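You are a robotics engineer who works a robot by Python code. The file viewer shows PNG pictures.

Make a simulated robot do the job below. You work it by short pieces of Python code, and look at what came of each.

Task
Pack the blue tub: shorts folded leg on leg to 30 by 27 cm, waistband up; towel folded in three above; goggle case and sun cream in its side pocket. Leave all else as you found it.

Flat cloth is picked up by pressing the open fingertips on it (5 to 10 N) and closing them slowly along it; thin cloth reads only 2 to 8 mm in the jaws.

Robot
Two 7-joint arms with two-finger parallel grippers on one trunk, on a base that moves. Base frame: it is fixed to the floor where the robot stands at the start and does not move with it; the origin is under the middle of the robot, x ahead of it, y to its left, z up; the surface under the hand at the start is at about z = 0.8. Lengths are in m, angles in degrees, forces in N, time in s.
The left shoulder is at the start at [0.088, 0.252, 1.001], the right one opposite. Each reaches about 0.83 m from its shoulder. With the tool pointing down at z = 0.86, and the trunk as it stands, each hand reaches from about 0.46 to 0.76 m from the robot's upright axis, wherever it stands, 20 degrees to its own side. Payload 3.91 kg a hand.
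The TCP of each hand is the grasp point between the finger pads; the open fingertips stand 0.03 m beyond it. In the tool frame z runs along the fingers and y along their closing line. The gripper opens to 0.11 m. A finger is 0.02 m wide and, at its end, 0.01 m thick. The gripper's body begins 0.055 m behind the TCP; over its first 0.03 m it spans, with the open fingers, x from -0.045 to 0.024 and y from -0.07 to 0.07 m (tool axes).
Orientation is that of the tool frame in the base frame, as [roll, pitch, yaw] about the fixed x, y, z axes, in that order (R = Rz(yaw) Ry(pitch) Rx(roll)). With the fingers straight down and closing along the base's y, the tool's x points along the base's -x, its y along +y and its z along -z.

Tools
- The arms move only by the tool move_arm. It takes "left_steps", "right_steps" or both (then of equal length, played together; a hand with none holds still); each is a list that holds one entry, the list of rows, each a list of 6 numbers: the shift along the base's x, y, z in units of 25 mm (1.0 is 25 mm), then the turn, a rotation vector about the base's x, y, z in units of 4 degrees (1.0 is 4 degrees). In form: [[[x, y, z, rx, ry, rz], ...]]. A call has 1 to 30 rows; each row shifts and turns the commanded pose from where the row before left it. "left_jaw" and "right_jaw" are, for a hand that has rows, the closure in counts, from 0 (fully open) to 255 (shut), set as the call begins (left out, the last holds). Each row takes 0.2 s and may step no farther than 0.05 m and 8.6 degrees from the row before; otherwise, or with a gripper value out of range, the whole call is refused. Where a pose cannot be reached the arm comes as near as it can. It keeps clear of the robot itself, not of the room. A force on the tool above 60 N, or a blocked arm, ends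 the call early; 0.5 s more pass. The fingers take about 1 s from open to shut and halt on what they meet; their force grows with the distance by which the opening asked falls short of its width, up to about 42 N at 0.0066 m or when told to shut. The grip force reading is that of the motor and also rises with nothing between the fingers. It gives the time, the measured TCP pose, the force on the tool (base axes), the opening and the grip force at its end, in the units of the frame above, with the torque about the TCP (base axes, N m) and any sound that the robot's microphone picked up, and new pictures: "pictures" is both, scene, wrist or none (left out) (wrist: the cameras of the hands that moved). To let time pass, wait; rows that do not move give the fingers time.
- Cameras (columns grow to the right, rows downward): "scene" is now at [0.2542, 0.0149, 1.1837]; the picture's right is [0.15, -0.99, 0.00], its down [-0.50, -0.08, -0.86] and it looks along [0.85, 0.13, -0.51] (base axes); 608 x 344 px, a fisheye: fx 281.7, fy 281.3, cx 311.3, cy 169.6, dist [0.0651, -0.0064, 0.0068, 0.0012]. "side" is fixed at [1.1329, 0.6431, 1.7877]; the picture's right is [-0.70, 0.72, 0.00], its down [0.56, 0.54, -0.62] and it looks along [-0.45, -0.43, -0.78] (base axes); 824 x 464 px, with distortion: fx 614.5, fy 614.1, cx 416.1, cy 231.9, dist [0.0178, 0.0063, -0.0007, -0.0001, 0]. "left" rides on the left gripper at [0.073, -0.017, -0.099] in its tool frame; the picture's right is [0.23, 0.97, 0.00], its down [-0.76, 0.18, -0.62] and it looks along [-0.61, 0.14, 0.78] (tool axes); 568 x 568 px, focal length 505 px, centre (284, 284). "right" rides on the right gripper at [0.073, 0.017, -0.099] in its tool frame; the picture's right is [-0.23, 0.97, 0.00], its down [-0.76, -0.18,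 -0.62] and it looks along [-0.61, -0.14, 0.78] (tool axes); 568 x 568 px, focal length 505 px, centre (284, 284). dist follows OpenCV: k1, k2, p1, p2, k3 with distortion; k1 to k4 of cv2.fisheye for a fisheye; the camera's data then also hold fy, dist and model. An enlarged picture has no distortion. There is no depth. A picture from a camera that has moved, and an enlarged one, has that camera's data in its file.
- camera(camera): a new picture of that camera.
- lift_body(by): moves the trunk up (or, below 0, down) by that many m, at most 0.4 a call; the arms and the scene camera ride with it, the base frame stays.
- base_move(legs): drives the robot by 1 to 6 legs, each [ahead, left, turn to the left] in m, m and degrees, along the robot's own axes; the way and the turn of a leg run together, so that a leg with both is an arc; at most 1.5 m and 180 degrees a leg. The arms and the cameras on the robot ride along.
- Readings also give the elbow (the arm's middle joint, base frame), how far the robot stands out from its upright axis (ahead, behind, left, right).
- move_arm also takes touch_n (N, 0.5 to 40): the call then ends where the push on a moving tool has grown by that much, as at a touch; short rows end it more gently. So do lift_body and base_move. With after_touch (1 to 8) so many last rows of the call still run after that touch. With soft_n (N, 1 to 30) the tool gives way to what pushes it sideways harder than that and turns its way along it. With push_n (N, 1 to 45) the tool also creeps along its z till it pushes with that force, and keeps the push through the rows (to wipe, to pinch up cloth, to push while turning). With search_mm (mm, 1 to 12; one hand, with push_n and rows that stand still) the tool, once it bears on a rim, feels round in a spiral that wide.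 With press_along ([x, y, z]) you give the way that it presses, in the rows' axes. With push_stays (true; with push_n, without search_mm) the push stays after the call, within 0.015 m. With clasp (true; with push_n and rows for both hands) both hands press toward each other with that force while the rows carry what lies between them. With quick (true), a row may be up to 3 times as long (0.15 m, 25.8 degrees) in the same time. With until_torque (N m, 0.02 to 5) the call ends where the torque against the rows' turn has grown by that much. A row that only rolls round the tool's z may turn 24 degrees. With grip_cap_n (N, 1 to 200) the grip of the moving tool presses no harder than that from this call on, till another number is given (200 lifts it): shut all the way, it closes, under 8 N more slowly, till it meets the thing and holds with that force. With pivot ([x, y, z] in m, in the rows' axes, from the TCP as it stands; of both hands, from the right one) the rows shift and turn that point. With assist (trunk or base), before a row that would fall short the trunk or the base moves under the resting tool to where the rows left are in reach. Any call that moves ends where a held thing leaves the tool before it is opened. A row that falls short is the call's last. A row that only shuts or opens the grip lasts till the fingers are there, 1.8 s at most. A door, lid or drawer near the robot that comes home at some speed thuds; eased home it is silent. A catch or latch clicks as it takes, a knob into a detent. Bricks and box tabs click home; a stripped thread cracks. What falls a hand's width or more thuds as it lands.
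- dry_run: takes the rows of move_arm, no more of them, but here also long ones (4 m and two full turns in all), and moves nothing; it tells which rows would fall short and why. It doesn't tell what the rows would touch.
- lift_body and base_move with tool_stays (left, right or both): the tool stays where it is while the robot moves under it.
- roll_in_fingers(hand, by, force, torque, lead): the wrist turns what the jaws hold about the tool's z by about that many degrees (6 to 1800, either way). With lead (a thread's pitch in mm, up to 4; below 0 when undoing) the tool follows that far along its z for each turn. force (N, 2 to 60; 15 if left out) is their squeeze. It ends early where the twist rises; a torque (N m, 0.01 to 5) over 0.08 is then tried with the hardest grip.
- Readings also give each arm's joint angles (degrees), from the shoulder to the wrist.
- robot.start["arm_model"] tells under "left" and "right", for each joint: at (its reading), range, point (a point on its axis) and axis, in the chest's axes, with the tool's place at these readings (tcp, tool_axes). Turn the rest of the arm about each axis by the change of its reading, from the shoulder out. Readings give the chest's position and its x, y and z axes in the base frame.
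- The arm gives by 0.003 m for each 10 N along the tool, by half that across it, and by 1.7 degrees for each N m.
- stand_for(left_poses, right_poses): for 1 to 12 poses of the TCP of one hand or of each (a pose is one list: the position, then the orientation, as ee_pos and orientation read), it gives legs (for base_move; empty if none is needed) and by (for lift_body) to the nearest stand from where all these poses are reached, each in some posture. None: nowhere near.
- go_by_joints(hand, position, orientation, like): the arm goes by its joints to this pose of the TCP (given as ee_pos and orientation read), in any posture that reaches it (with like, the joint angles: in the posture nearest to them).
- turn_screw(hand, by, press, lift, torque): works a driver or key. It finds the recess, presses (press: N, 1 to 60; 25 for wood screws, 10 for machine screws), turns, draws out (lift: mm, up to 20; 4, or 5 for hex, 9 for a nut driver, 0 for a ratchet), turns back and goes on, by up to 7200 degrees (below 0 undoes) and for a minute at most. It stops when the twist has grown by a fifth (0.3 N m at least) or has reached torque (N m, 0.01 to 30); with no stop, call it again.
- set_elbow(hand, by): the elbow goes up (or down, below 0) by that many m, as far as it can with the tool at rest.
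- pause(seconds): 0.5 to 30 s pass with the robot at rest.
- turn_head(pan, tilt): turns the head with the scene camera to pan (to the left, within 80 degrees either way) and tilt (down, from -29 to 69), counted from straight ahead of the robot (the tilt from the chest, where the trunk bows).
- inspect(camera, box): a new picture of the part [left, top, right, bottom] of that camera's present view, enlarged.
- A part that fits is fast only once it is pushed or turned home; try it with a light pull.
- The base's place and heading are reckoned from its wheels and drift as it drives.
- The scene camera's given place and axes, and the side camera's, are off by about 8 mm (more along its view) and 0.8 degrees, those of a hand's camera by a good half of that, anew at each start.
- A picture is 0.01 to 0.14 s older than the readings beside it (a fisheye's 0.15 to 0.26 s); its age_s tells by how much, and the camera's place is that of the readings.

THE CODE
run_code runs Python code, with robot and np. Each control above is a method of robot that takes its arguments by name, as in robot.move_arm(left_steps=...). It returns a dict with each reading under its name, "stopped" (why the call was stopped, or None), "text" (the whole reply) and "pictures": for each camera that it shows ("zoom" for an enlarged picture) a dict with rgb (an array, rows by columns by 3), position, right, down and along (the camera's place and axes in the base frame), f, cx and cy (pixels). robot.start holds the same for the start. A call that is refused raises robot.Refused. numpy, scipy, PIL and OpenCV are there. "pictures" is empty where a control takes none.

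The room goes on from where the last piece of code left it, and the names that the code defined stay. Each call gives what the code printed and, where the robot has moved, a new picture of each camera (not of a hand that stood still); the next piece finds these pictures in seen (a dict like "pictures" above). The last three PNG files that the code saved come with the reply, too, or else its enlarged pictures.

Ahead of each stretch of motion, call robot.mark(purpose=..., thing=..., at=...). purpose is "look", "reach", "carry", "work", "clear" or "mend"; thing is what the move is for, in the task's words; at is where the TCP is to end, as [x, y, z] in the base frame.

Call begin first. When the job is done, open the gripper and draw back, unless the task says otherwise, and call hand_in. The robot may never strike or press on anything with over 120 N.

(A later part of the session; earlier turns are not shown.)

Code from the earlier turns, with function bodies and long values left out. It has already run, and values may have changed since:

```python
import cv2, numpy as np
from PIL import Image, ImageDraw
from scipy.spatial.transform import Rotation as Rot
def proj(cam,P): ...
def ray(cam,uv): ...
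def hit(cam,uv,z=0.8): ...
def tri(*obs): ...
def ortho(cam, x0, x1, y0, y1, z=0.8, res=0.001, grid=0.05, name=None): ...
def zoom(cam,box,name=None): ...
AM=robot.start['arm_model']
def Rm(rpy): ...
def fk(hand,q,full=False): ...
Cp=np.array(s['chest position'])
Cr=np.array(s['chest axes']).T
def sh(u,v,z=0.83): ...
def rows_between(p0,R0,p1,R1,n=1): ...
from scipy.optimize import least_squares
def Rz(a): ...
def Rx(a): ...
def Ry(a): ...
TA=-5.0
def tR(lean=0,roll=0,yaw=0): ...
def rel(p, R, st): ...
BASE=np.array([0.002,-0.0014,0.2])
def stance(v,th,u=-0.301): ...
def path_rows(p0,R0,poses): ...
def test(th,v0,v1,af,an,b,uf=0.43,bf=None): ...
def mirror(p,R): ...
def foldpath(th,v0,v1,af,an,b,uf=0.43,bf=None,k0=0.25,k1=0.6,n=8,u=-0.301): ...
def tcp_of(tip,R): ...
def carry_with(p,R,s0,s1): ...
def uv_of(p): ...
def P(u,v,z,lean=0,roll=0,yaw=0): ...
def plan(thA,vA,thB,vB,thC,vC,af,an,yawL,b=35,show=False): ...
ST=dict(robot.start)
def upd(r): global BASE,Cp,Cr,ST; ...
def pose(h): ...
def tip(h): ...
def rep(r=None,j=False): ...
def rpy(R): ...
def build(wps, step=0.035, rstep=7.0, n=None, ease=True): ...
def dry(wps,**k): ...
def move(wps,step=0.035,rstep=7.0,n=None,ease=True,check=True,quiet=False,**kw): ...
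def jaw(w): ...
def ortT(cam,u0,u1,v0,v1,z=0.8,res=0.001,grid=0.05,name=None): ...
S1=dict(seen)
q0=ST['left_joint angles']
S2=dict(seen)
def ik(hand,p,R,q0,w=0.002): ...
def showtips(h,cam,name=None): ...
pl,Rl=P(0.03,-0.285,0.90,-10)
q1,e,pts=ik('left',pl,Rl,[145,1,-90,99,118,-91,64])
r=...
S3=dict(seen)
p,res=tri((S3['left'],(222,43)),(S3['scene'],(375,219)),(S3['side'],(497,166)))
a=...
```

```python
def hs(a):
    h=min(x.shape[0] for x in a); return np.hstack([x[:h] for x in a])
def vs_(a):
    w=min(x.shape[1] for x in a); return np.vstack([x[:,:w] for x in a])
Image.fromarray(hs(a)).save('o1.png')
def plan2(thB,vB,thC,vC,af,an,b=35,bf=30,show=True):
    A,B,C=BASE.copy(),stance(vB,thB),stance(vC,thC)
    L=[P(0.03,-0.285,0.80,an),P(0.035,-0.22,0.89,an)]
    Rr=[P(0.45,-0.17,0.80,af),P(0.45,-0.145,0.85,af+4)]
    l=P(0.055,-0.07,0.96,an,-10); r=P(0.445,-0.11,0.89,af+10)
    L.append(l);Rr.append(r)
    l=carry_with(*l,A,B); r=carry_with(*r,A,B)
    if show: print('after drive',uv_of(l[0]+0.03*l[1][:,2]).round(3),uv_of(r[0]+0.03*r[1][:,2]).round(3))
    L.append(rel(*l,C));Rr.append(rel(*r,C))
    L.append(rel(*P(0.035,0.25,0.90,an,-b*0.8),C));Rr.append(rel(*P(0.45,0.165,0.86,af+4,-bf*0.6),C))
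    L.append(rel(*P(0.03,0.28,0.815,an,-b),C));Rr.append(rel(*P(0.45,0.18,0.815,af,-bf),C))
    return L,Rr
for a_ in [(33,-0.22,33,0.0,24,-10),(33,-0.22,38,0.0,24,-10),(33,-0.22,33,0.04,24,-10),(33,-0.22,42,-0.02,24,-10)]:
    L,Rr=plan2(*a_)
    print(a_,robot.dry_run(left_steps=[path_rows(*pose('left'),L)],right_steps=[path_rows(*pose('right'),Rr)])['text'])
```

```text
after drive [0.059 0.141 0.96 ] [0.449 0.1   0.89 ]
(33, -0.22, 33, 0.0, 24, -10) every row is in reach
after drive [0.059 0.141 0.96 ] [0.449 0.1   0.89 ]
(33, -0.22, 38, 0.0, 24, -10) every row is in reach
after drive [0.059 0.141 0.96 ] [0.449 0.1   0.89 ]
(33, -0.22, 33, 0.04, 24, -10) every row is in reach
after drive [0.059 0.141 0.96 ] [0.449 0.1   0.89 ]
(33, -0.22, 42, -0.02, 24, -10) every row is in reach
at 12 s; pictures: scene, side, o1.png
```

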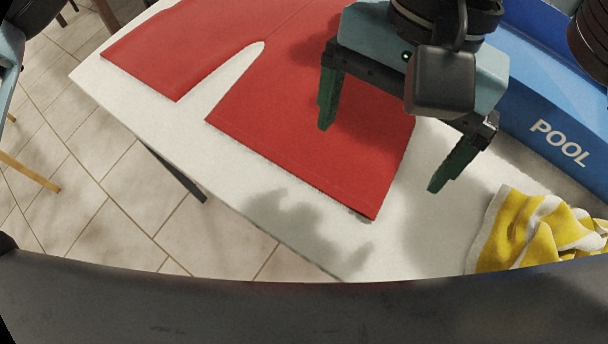

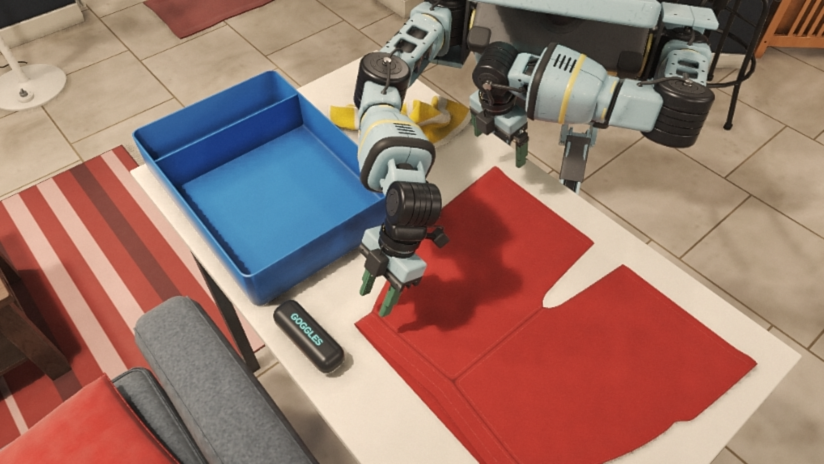

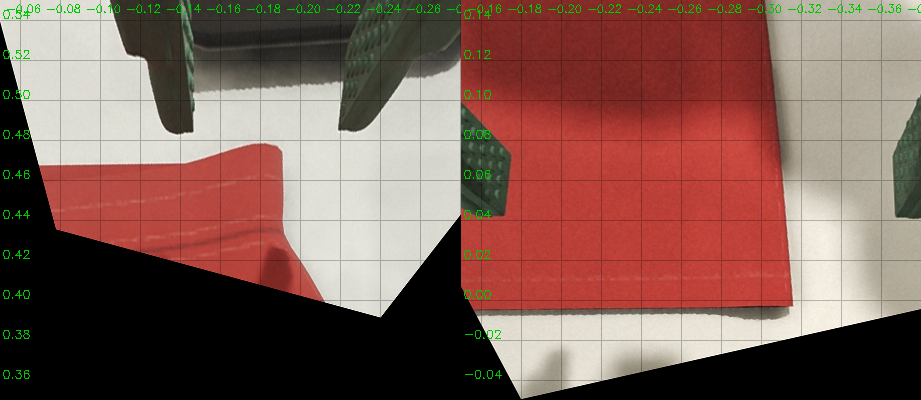

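```python
robot.mark(purpose='reach',thing='shorts hem and waist corners',at=list(P(0.025,-0.285,0.80,-10)[0]))
r=move({'left':[P(0.027,-0.285,0.818,-10)],'right':[P(0.449,-0.163,0.822,24)]},step=0.02,left_jaw=jaw(0.046))
Z=[[0.0]*6]
try:
    r=upd(robot.move_arm(left_steps=[Z*10],right_steps=[Z*10],push_n=7,press_along=[0,0,-1]))
except robot.Refused as e:
    print('refused',e)
rep(r); print(r['text'][:300])
```

```text
left joints allow a turn about the tool's z of : [240.0, -110.0]
   right joints allow a turn about the tool's z of : [280.0, -60.0]
t 13.7 base [-0.0015, -0.002, 28.1] chest [0.063, 0.0334, 1.0129]
  left tcp [0.3464, 0.1149, 0.8472] [180.0, -10.0, 175.1] tip uv [ 0.0271 -0.2844  0.8177] F [0.1, 0.1, 0.2] w 0.0462 g 0.0 
  right tcp [0.7596, 0.201, 0.8492] [-179.6, 24.2, 174.9] tip uv [ 0.4487 -0.1628  0.8218] F [0.0, 0.3, -0.2] w 0.0459 g 0.0 
   left_mean force : [0.36, 0.35, 2.85]
   right_mean force : [-0.02, -0.51, 3.0]
   left joints allow a turn about the tool's z of : [240.0, -110.0]
   right joints allow a turn about the tool's z of : [290.0, -60.0]
t 15.8 base [-0.0015, -0.002, 28.1] chest [0.0619, 0.0333, 1.0129]
  left tcp [0.3464, 0.1146, 0.8346] [179.8, -9.8, 175.2] tip uv [ 0.0272 -0.2846  0.805 ] F [0.4, 0.8, 7.2] w 0.0462 g 0.1 
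  right tcp [0.7595, 0.2011, 0.8353] [180.0, 24.4, 174.7] tip uv [ 0.4487 -0.1626  0.808 ] F [-0.1, -0.9, 6.6] w 0.0455 g 0.0 
time_s: 15.8
left_ee_pos: [0.3464, 0.1146, 0.8346]
left_orientation: [179.8, -9.8, 175.2]
left_wrist_force: [0.4, 0.8, 7.2]
left_mean force: [0.36, 0.35, 2.85]
left_ft_torque: [0.1, -0.05, -0.02]
left_width: 0.0462
left_gripper_force: 0.1
left_joint angles: [135.7, 0.5, -95.5, 102.4, 107.8, -86.6, 6
at 16 s; pictures: scene, right, left, side
```

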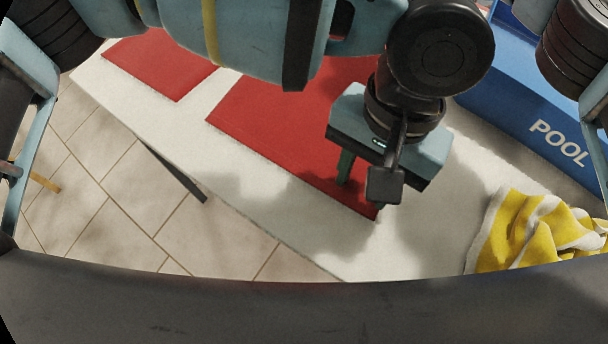

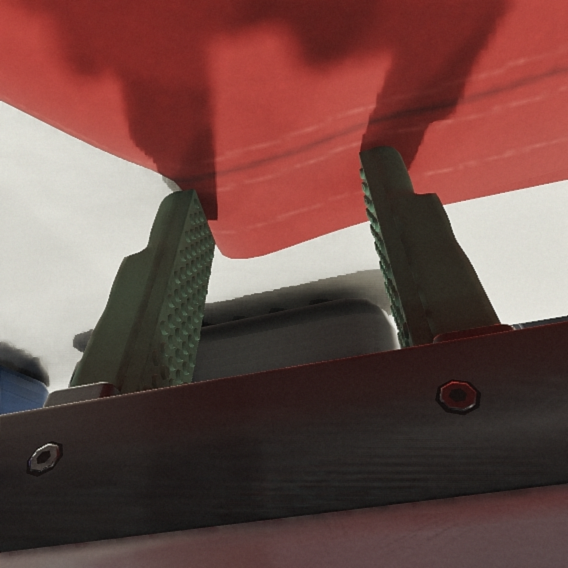

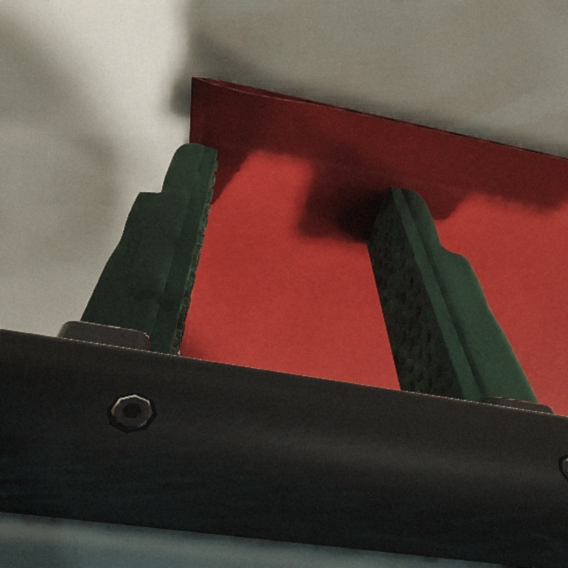

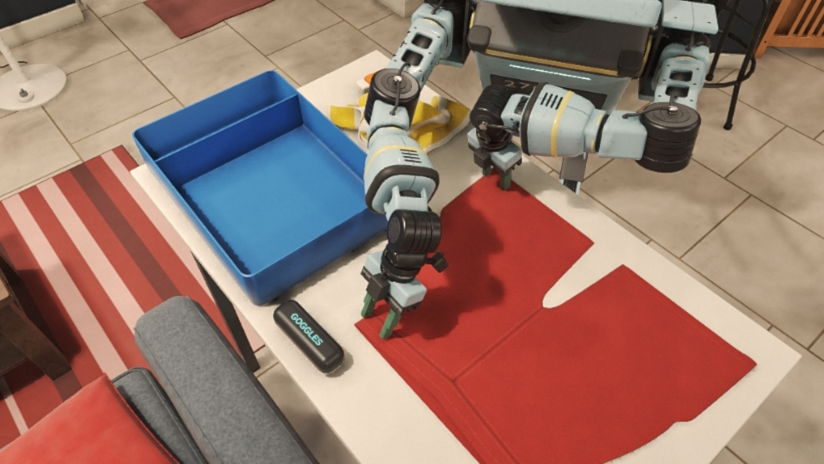

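```python
robot.mark(purpose='work',thing='shorts: pinch hem and waist corners',at=ST['left_ee_pos'])
r=upd(robot.move_arm(left_steps=[Z*7],right_steps=[Z*7],push_n=7,press_along=[0,0,-1],left_jaw=255,right_jaw=255,grip_cap_n=7))
rep(r)
```

```text
left_mean force : [0.91, 0.47, 6.84]
   right_mean force : [-2.06, 0.5, 7.09]
   left joints allow a turn about the tool's z of : [240.0, -110.0]
   right joints allow a turn about the tool's z of : [290.0, -60.0]
t 20.4 base [-0.0014, -0.002, 28.1] chest [0.0618, 0.0334, 1.013]
  left tcp [0.3464, 0.1139, 0.835] [180.0, -9.8, 175.3] tip uv [ 0.0273 -0.2854  0.8054] F [1.0, 0.4, 6.6] w 0.0059 g 6.6 
  right tcp [0.7585, 0.2015, 0.8359] [179.7, 24.4, 174.9] tip uv [ 0.4477 -0.162   0.8086] F [-1.0, 0.6, 7.5] w 0.0092 g 9.1
at 20 s; pictures: scene, right, left, side
```

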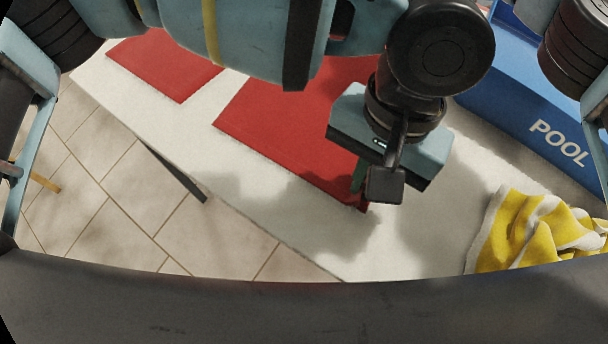

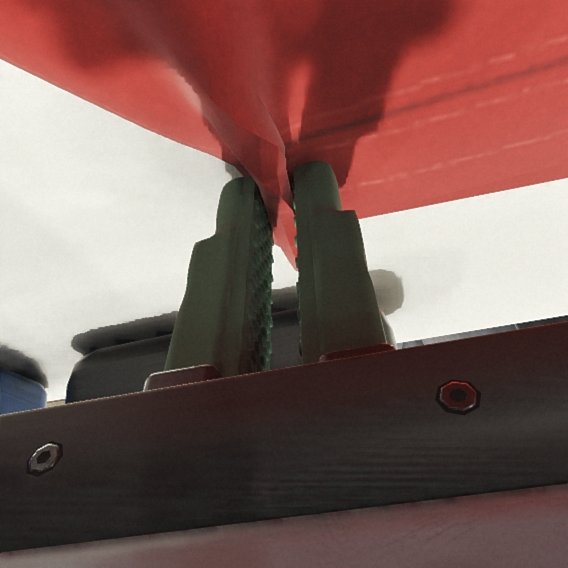

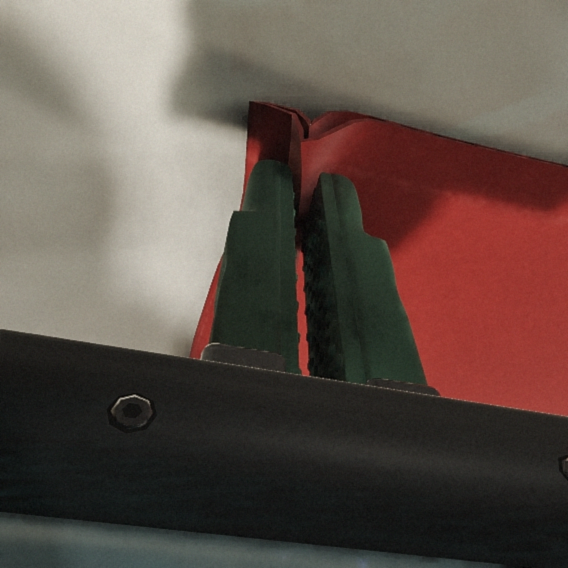

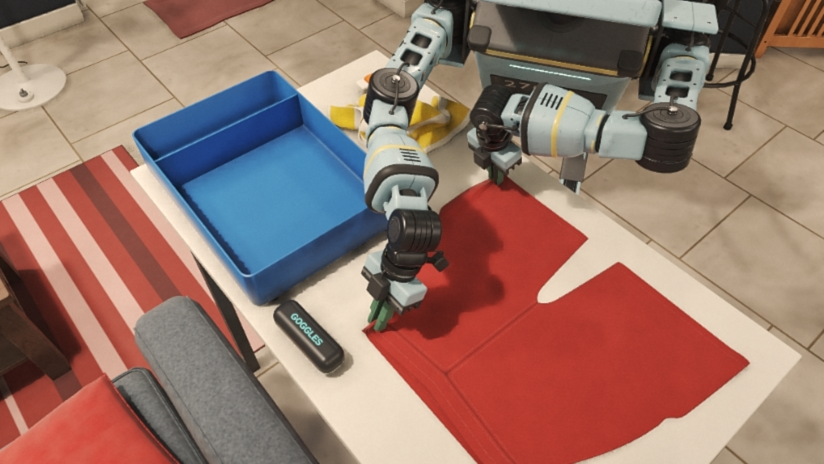

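```python
S4=dict(seen)
a=[ortT(S1['side'],-0.1,0.55,-0.4,0.4,z=0.805,res=0.00125),ortT(S4['side'],-0.1,0.55,-0.4,0.4,z=0.805,res=0.00125)]
Image.fromarray(hs(a)).save('o1.png')
robot.mark(purpose='work',thing='shorts: fold leg on leg',at=list(P(0.055,-0.08,0.96,-10,-10)[0]))
r=upd(robot.move_arm(left_steps=[Z*1],right_steps=[Z*1],left_jaw=255,right_jaw=255,grip_cap_n=35)); rep(r)
r=move({'left':[P(0.03,-0.265,0.845,-10),P(0.038,-0.20,0.905,-10,-4),P(0.055,-0.08,0.965,-10,-10)],
        'right':[P(0.448,-0.153,0.83,25),P(0.448,-0.138,0.86,28),P(0.445,-0.11,0.895,34)]},step=0.022)
```

```text
left_mean force : [1.22, 0.62, 7.31]
   right_mean force : [-1.44, 0.89, 7.17]
   left joints allow a turn about the tool's z of : [240.0, -110.0]
   right joints allow a turn about the tool's z of : [290.0, -60.0]
t 21.2 base [-0.0015, -0.002, 28.1] chest [0.0618, 0.0335, 1.013]
  left tcp [0.3462, 0.1143, 0.8349] [179.9, -9.6, 175.4] tip uv [ 0.0272 -0.285   0.8053] F [1.0, 0.8, 7.1] w 0.0043 g 34.4 
  right tcp [0.7585, 0.2017, 0.8361] [179.9, 24.6, 175.1] tip uv [ 0.4478 -0.1619  0.8088] F [-1.2, 1.9, 8.0] w 0.0073 g 34.3 
   left joints allow a turn about the tool's z of : [210.0, -150.0]
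   right joints allow a turn about the tool's z of : [290.0, -50.0]
t 24.5 base [-0.0014, -0.002, 28.1] chest [0.063, 0.0333, 1.0124]
  left tcp [0.3929, 0.321, 0.9909] [-170.0, -10.0, 172.8] tip uv [ 0.0553 -0.08    0.9618] F [0.2, -0.2, -0.2] w 0.0043 g 34.3 
  right tcp [0.7574, 0.2526, 0.9151] [-179.6, 33.5, 174.9] tip uv [ 0.4463 -0.1116  0.8901] F [-0.9, -0.3, -0.8] w 0.0053 g 35.8
at 25 s; pictures: scene, right, left, side, o1.png
```

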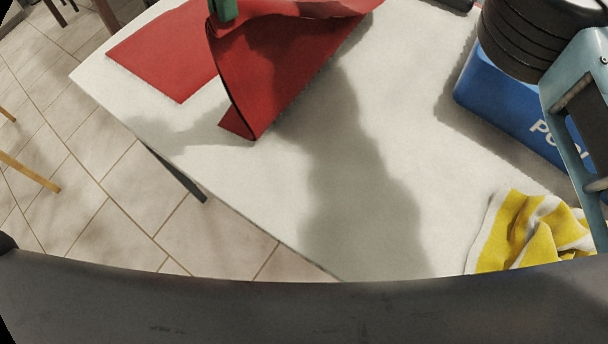

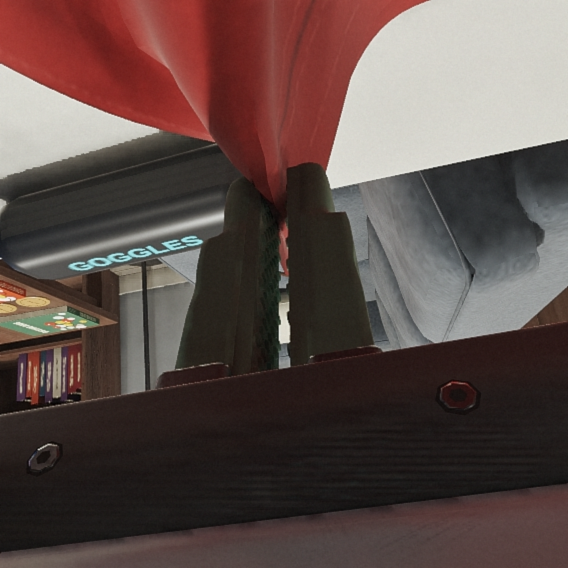

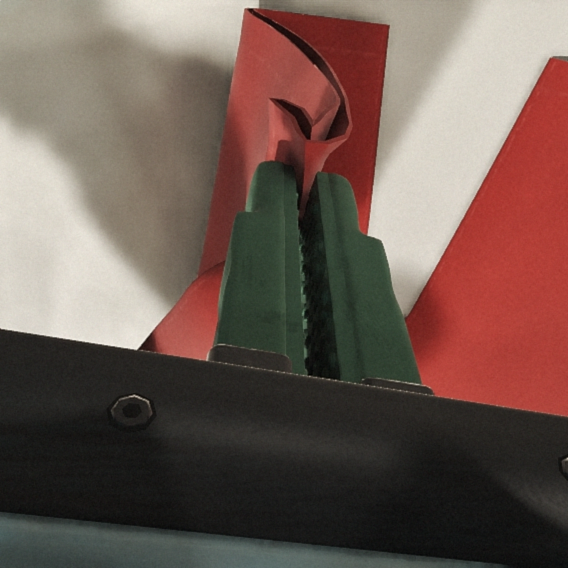

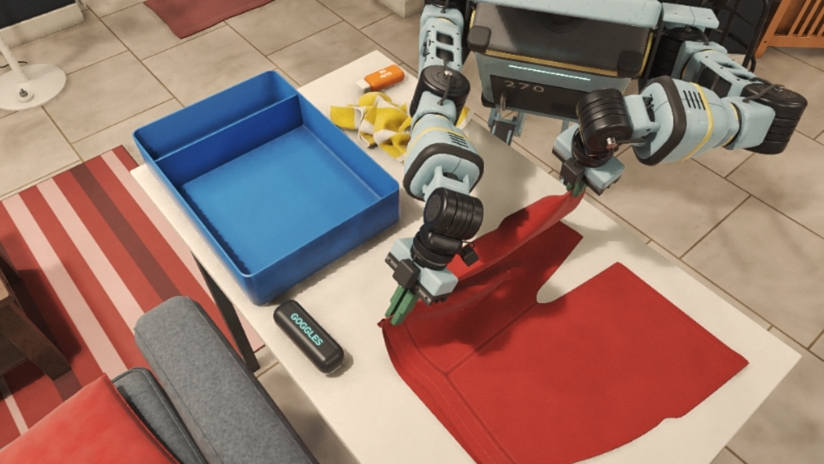

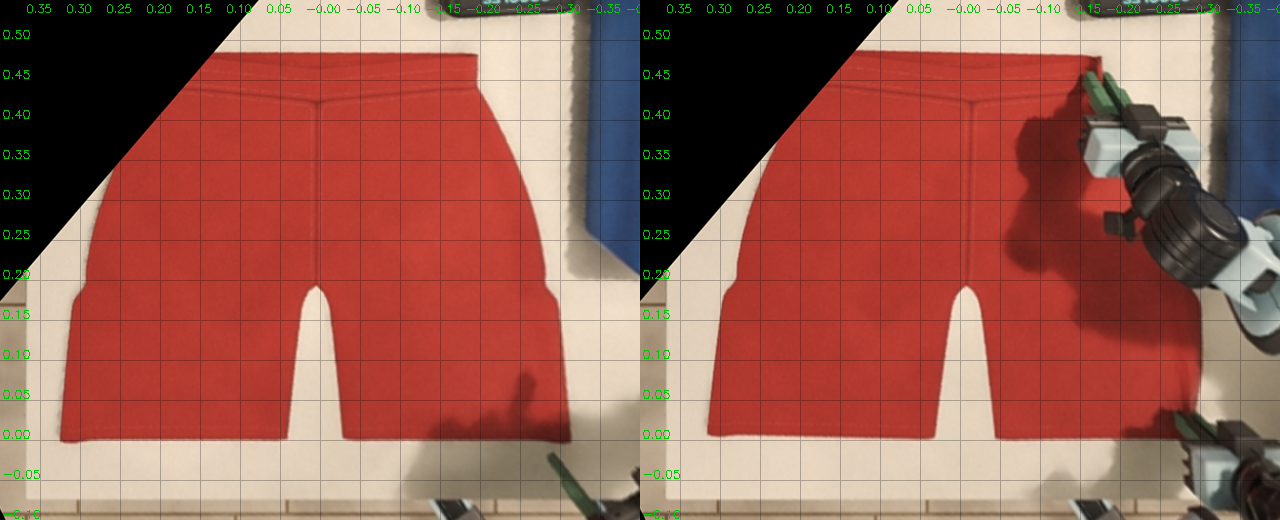

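```python
def leg_to(st):
    d=Rz(-BASE[2])[:2,:2]@(np.asarray(st[:2])-BASE[:2]); return [float(d[0]),float(d[1]),float(st[2]-BASE[2])]
def buv(): return uv_of(np.r_[BASE[:2],0])[:2].round(3), round(BASE[2]-TA,1)
print(buv())
robot.mark(purpose='work',thing='shorts: fold leg on leg',at=list(P(0.055,0.12,0.96,-10,-10)[0]))
r=upd(robot.base_move(legs=[leg_to(stance(-0.235,33.1,-0.304))])); rep(r); print(buv())
```

```text
(array([-0.304, -0.431]), np.float64(33.1))
t 28.1 base [0.0224, 0.1981, 27.9] chest [0.0799, 0.2303, 1.0124]
  left tcp [0.4096, 0.5172, 0.9903] [-169.8, -10.4, 172.7] tip uv [0.0547 0.1168 0.9613] F [0.5, 0.1, -0.4] w 0.0043 g 34.3 
  right tcp [0.7744, 0.4482, 0.9152] [-179.6, 33.5, 174.8] tip uv [0.4462 0.0847 0.8902] F [-0.9, -0.4, -0.6] w 0.0053 g 35.3 
(array([-0.298, -0.23 ]), np.float64(32.9))
at 28 s; pictures: scene, right, left, side
```

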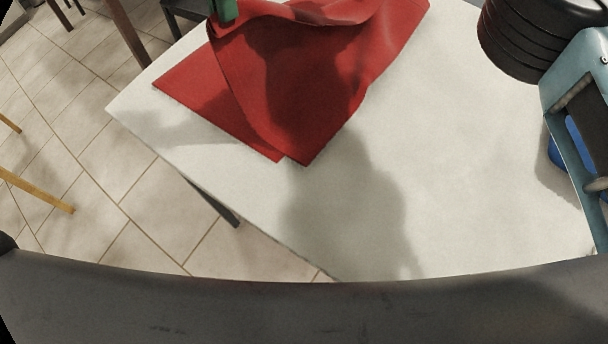

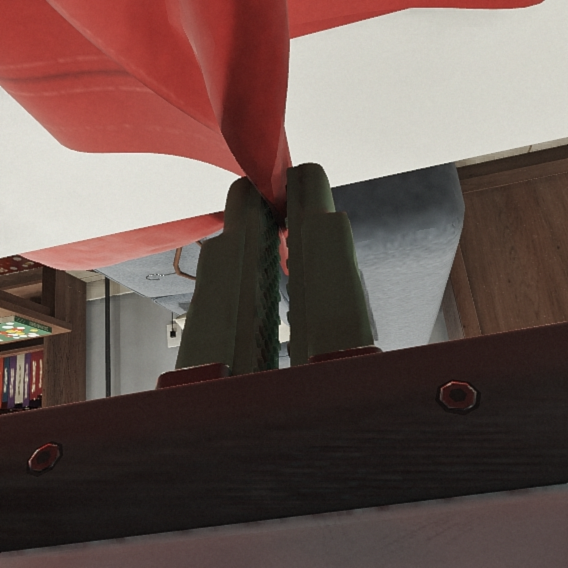

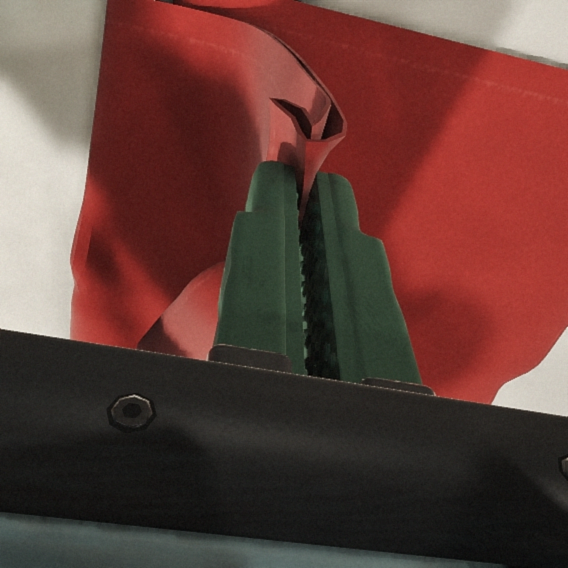

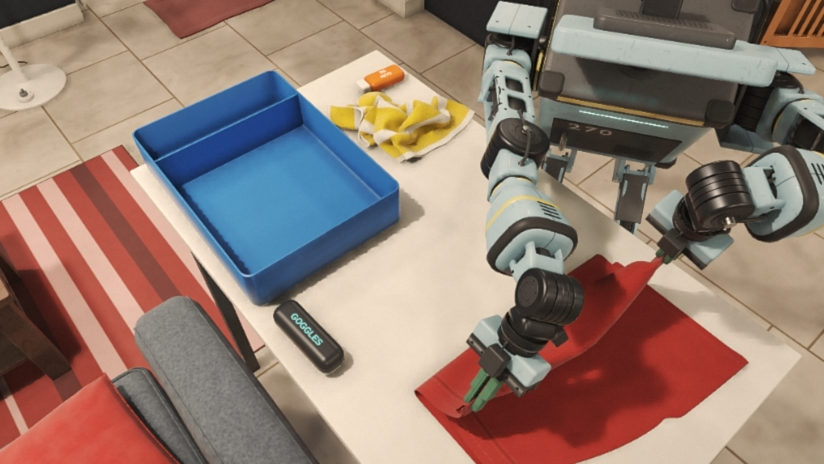

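```python
for th,v in [(20,-0.03),(22,-0.05),(25,-0.06),(28,-0.08),(20,0.0),(25,-0.03)]:
    C=stance(v,th,-0.30)
    L=[rel(*pose('left'),C),rel(*P(0.04,0.22,0.90,-10,-35),C),rel(*P(0.033,0.26,0.82,-10,-50),C)]
    Rr=[rel(*pose('right'),C),rel(*P(0.45,0.115,0.86,28,-25),C),rel(*P(0.452,0.135,0.82,24,-45),C)]
    print(th,v,robot.dry_run(left_steps=[path_rows(*pose('left'),L)],right_steps=[path_rows(*pose('right'),Rr)])['text'])
z=zoom('side',[400,230,780,464],'z1.png')
```

```text
20 -0.03 right hand would fall short: row 2, 3 (row 2: the arm would meet the robot's body; short by 0.007 m and 3.0 degrees; no clear posture reaches the last pose from here; it does with the base 0.071 m ahead and 0.071 to the left and the trunk moved by -0.15; with assist the robot looks for a place from which the rows are in reach)
22 -0.05 right hand would fall short: row 2, 3 (row 2: the arm is stretched; short by 0.009 m and 4.0 degrees; no clear posture reaches the last pose from here; it does with the base 0.2 m ahead and 0.0 to the left; with assist the robot looks for a place from which the rows are in reach)
25 -0.06 right hand would fall short: row 2, 3 (row 2: the arm is stretched; short by 0.004 m and 2.0 degrees; no clear posture reaches the last pose from here; it does with the base 0.2 m ahead and 0.0 to the left; with assist the robot looks for a place from which the rows are in reach)
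28 -0.08 right hand would fall short: row 2, 3 (row 2: the arm is stretched; short by 0.004 m and 1.0 degrees; no clear posture reaches the last pose from here; it does with the base 0.2 m ahead and 0.0 to the left; with assist the robot looks for a place from which the rows are in reach)
20 0.0 right hand would fall short: row 3 (row 3: the arm is stretched; short by 0.044 m and 17.0 degrees; no clear posture reaches the last pose from here; it does with the base 0.1 m ahead and 0.0 to the left and the trunk moved by -0.15; with assist the robot looks for a place from which the rows are in reach)
25 -0.03 right hand would fall short: row 3 (row 3: the arm is stretched; short by 0.041 m and 16.0 degrees; no clear posture reaches the last pose from here; it does with the base 0.1 m ahead and 0.0 to the left and the trunk moved by -0.15; with assist the robot looks for a place from which the rows are in reach)
at 28 s; pictures: scene, side, z1.png
```

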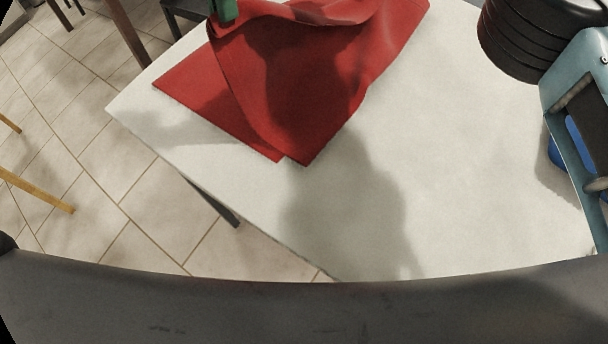

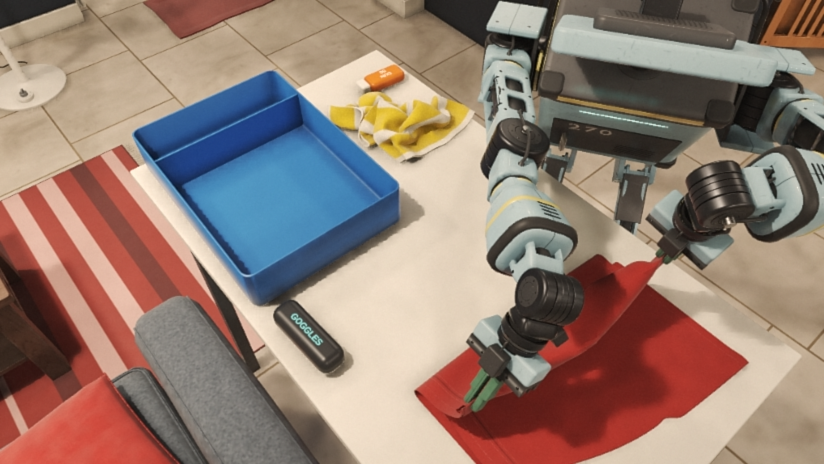

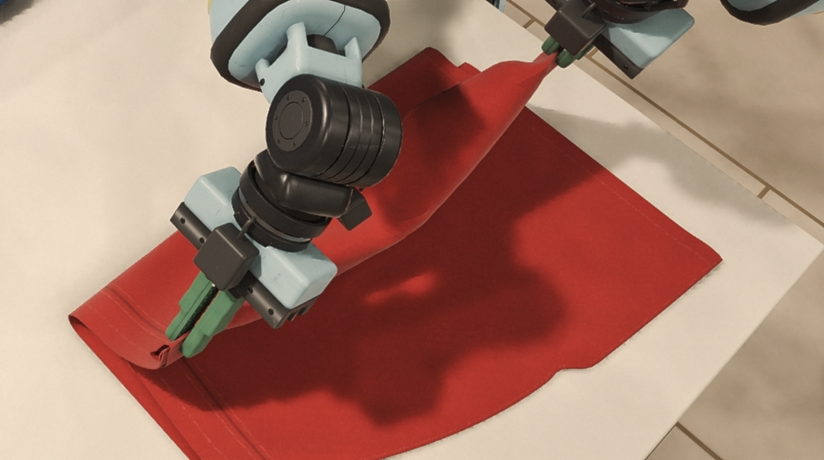

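```python
for th,v,u,le,ro in [(22,0.0,-0.29,32,-35),(25,-0.02,-0.29,32,-35),(25,0.0,-0.285,30,-40),(28,-0.02,-0.29,30,-40),(30,-0.04,-0.29,30,-40),(20,0.02,-0.285,30,-40)]:
    C=stance(v,th,u)
    L=[rel(*pose('left'),C),rel(*P(0.04,0.22,0.90,-10,-35),C),rel(*P(0.033,0.26,0.82,-10,-50),C)]
    Rr=[rel(*pose('right'),C),rel(*P(0.45,0.115,0.86,32,ro/2),C),rel(*P(0.452,0.14,0.82,le,ro),C)]
    print(th,v,u,le,ro,robot.dry_run(left_steps=[path_rows(*pose('left'),L)],right_steps=[path_rows(*pose('right'),Rr)])['text'])
```

```text
22 0.0 -0.29 32 -35 every row is in reach
25 -0.02 -0.29 32 -35 every row is in reach
25 0.0 -0.285 30 -40 every row is in reach
28 -0.02 -0.29 30 -40 every row is in reach
30 -0.04 -0.29 30 -40 right hand would fall short: row 3 (row 3: the arm is stretched; short by 0.004 m and 1.0 degrees; the last pose is in reach with the trunk moved by -0.05 m; with assist the robot looks for a place from which the rows are in reach)
20 0.02 -0.285 30 -40 right hand would fall short: row 3 (row 3: the arm is stretched; short by 0.007 m and 3.0 degrees; the last pose is in reach with the trunk moved by -0.05 m; with assist the robot looks for a place from which the rows are in reach)
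at 28 s; pictures: scene, side
```

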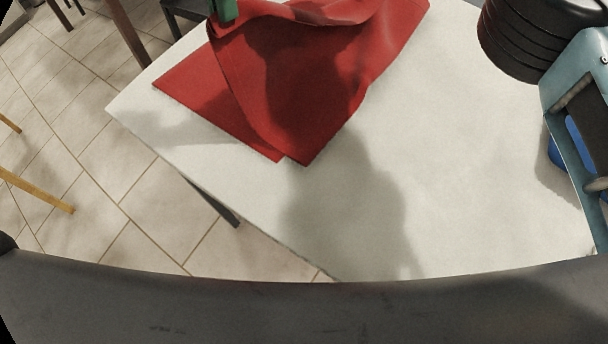

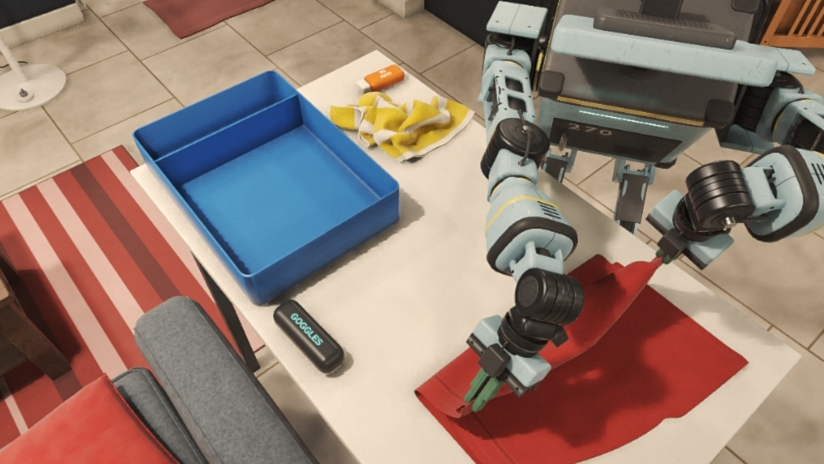

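```python
robot.mark(purpose='work',thing='shorts: fold leg on leg',at=list(P(0.033,0.26,0.82,-10,-50)[0]))
r=upd(robot.base_move(legs=[leg_to(stance(-0.01,25,-0.29))],tool_stays='both')); rep(r); print(buv())
if not r['stopped']:
    r=move({'left':[P(0.045,0.18,0.935,-10,-28),P(0.037,0.228,0.875,-10,-45)],'right':[P(0.448,0.10,0.872,33,-17),P(0.451,0.116,0.852,32,-32)]},step=0.025,rstep=6)
    S5=dict(left=robot.camera(camera='left')['pictures']['left'],right=robot.camera(camera='right')['pictures']['right'])
```

```text
t 33.3 base [0.0622, 0.4131, 20.2] chest [0.1268, 0.4364, 1.0129]
  left tcp [0.4114, 0.5163, 0.9901] [-169.7, -10.5, 172.4] tip uv [0.0565 0.1161 0.9611] F [0.6, 0.2, -0.4] w 0.0043 g 34.5 
  right tcp [0.776, 0.4461, 0.9148] [-179.7, 33.4, 174.3] tip uv [0.4479 0.0827 0.8898] F [-0.4, -0.2, -0.7] w 0.0053 g 35.5 
(array([-0.277, -0.012]), np.float64(25.2))
   left joints allow a turn about the tool's z of : [220.0, -160.0]
   right joints allow a turn about the tool's z of : [300.0, -50.0]
t 36.2 base [0.0622, 0.4132, 20.2] chest [0.1269, 0.4367, 1.0126]
  left tcp [0.4032, 0.6453, 0.8956] [-134.7, -7.1, 167.9] tip uv [0.0374 0.2281 0.8747] F [1.2, -0.3, -0.1] w 0.004 g 34.2 
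  right tcp [0.7829, 0.4929, 0.8741] [-143.7, 26.8, -166.6] tip uv [0.4502 0.1168 0.8525] F [-1.0, -0.2, -0.3] w 0.0053 g 36.1
at 37 s; pictures: scene, right, left, side
```

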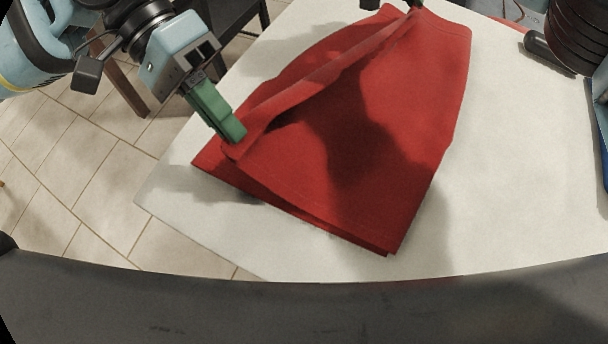

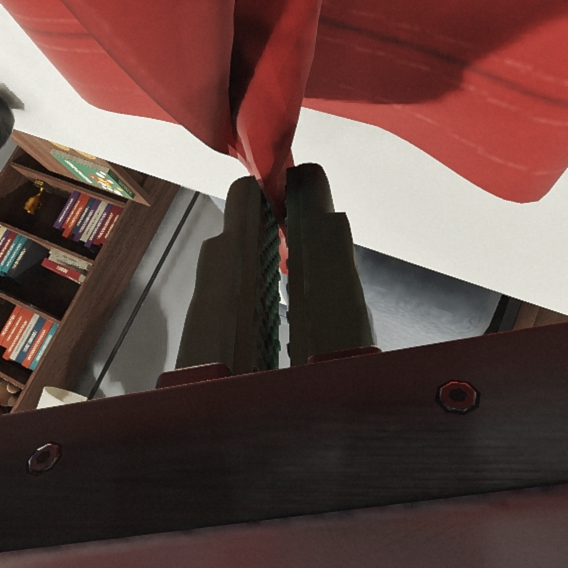

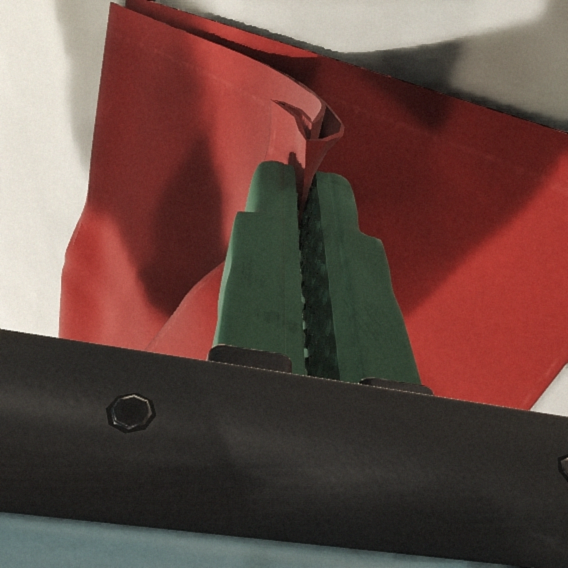

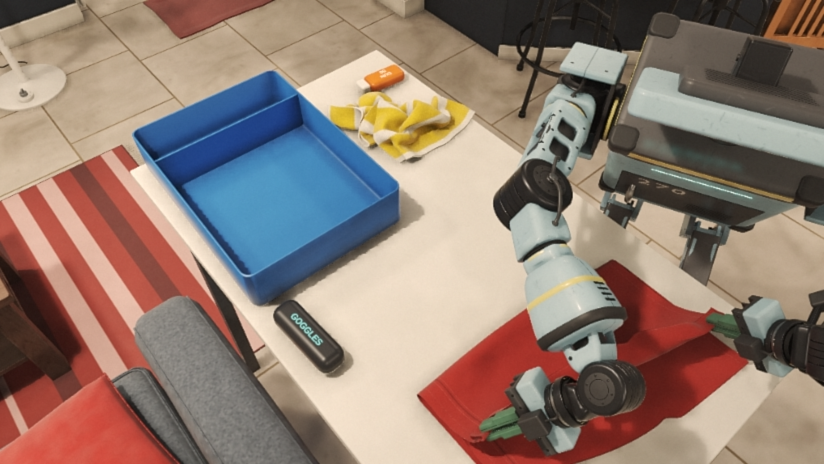

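```python
S5=dict(seen)
a=[ortT(S5[c],-0.1,0.55,-0.1,0.4,z=0.806,res=0.001) for c in ('side','scene')]
Image.fromarray(hs(a)).save('o1.png')
a=[ortT(S5[c],-0.1,0.55,-0.1,0.4,z=0.806,res=0.001) for c in ('left','right')]
Image.fromarray(hs(a)).save('o2.png')
z=zoom('scene',[170,0,490,270],'z1.png')
```

```text
at 37 s; pictures: o1.png, o2.png, z1.png
```

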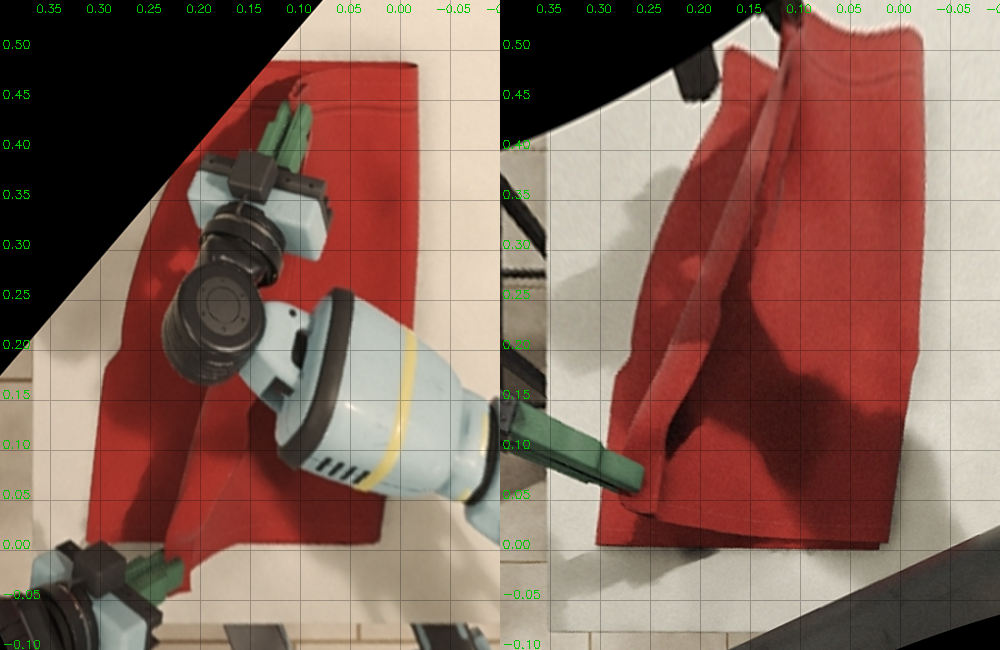

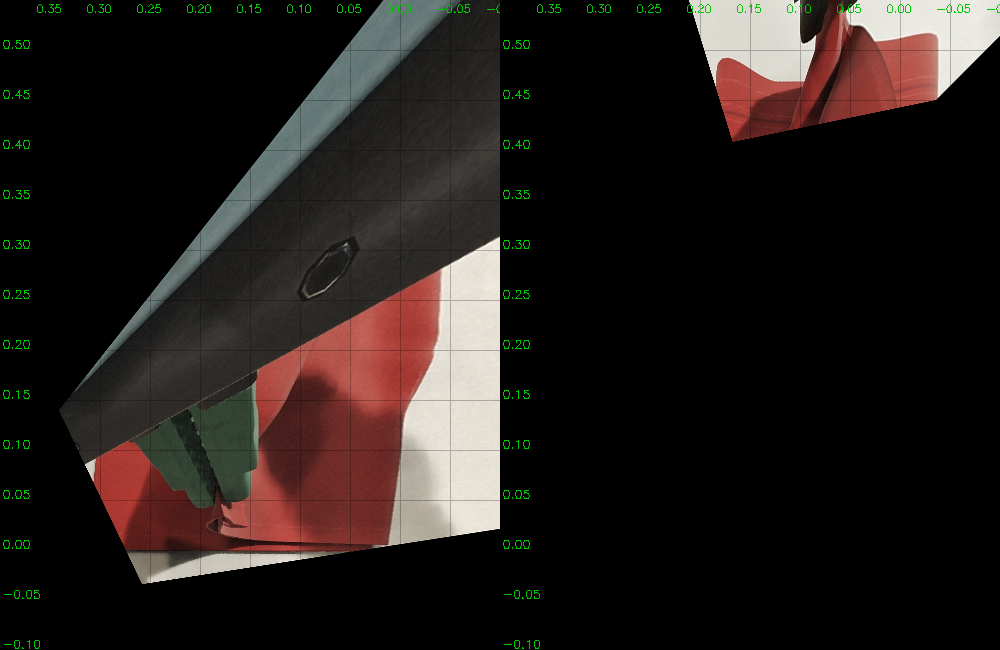

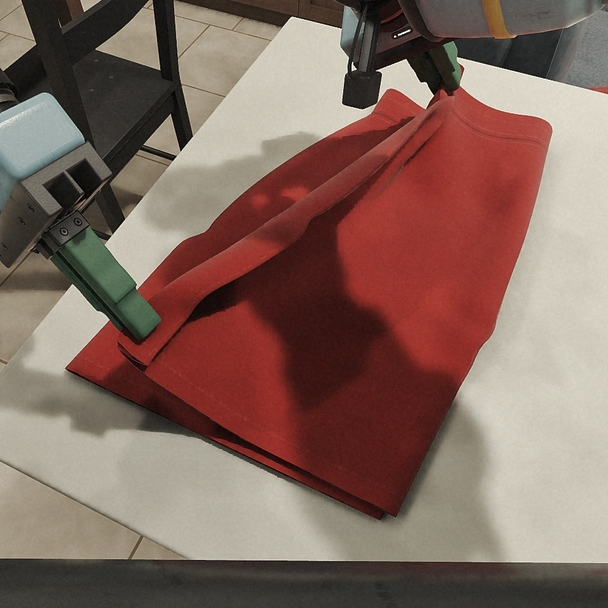

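```python
print(dry({'left':[P(0.029,0.257,0.83,-8,-60)],'right':[P(0.449,0.129,0.826,28,-47)]}))
r=move({'left':[P(0.029,0.257,0.83,-8,-60)],'right':[P(0.449,0.129,0.826,28,-47)]},step=0.015,rstep=4)
```

```text
right hand would fall short: row 4 (row 4: the arm is stretched; short by 0.006 m and 3.0 degrees; the last pose is in reach with the trunk moved by -0.05 m; with assist the robot looks for a place from which the rows are in reach)
NOT MOVED: right hand would fall short: row 6 (row 6: the arm is stretched; short by 0.004 m and 2.0 degrees; the last pose is in reach with the trunk moved by -0.05 m; with assist the robot looks for a place from which the rows are in reach)
at 37 s; pictures: scene, side
```

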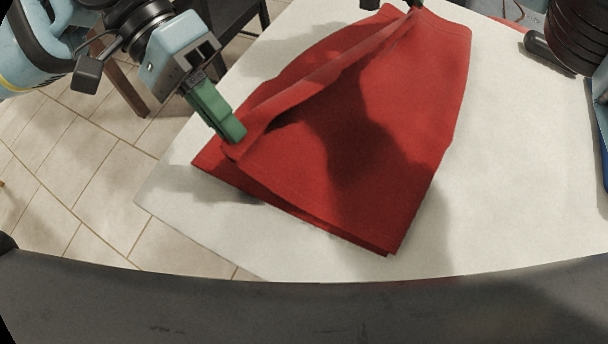

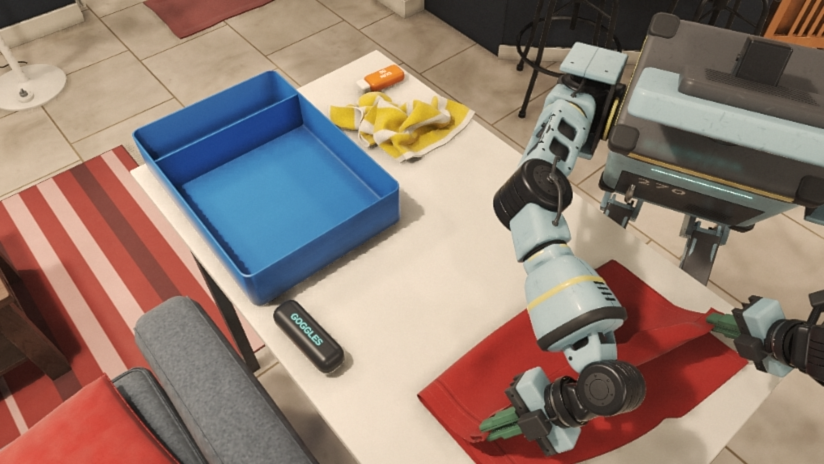

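```python
r=move({'left':[P(0.029,0.257,0.83,-8,-60)],'right':[P(0.449,0.129,0.826,32,-42)]},step=0.015,rstep=4)
if r:
    robot.mark(purpose='clear',thing='shorts',at=list(P(0.04,0.30,0.89,-5,-45)[0]))
    r=upd(robot.move_arm(left_steps=[Z*2],right_steps=[Z*2],left_jaw=jaw(0.022),right_jaw=jaw(0.022)))
    r=move({'left':[P(0.03,0.285,0.846,-8,-60),P(0.045,0.31,0.90,-5,-45)],'right':[P(0.436,0.147,0.846,34,-36),P(0.40,0.145,0.90,30,-15)]},step=0.025,rstep=7)
```

```text
left joints allow a turn about the tool's z of : [210.0, -180.0]
   right joints allow a turn about the tool's z of : [300.0, -40.0]
t 38.4 base [0.0622, 0.4132, 20.2] chest [0.1269, 0.4365, 1.0133]
  left tcp [0.3963, 0.6798, 0.8446] [-119.8, -3.9, 168.3] tip uv [0.0287 0.257  0.8297] F [3.0, -0.9, -0.1] w 0.004 g 34.4 
  right tcp [0.7838, 0.5082, 0.8446] [-133.4, 23.1, -162.6] tip uv [0.4495 0.1285 0.8256] F [-2.6, 0.5, 0.1] w 0.005 g 35.2 
   left joints allow a turn about the tool's z of : [210.0, -170.0]
   right joints allow a turn about the tool's z of : [280.0, -70.0]
t 41.3 base [0.0622, 0.4132, 20.2] chest [0.127, 0.4367, 1.012]
  left tcp [0.4152, 0.7271, 0.9215] [-134.9, -3.4, 171.3] tip uv [0.0449 0.3104 0.9004] F [0.4, 0.5, 0.4] w 0.0221 g 0.1 
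  right tcp [0.7351, 0.5198, 0.9254] [-162.5, 29.3, -176.3] tip uv [0.3994 0.1461 0.9004] F [0.2, -0.2, 0.0] w 0.0221 g 0.0
at 41 s; pictures: scene, right, left, side
```

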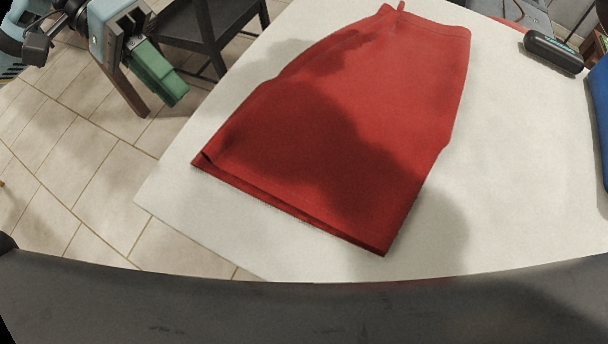

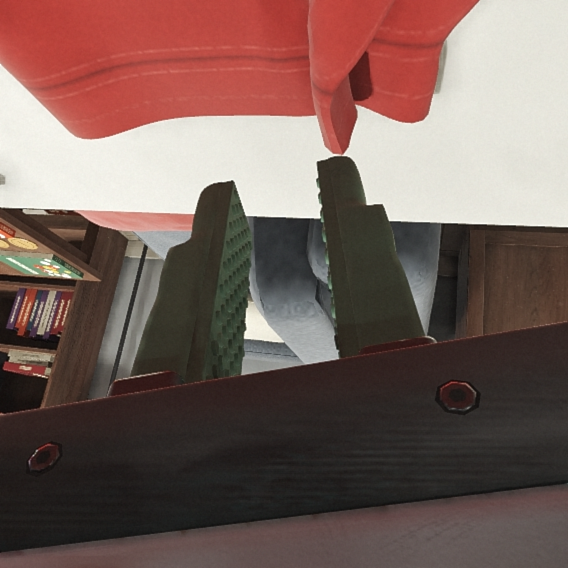

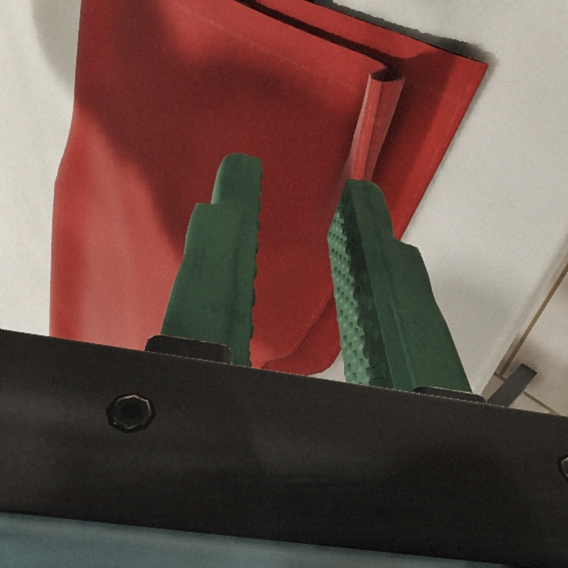

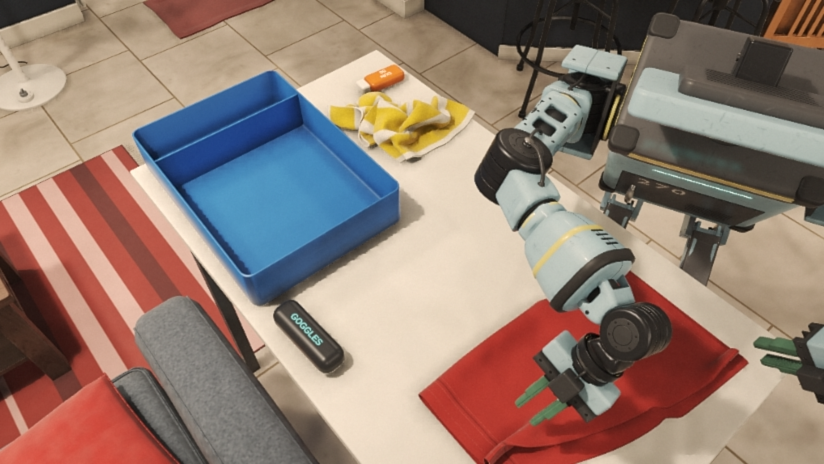

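```python
S6=dict(seen)
z=zoom('scene',[170,0,490,270],'z1.png')
z=zoom('side',[420,290,780,464],'z2.png')
a=[ortT(S6[c],-0.1,0.55,-0.1,0.4,z=0.808,res=0.001) for c in ('side','scene')]
Image.fromarray(hs(a)).save('o1.png')
```

```text
at 41 s; pictures: z1.png, z2.png, o1.png
```

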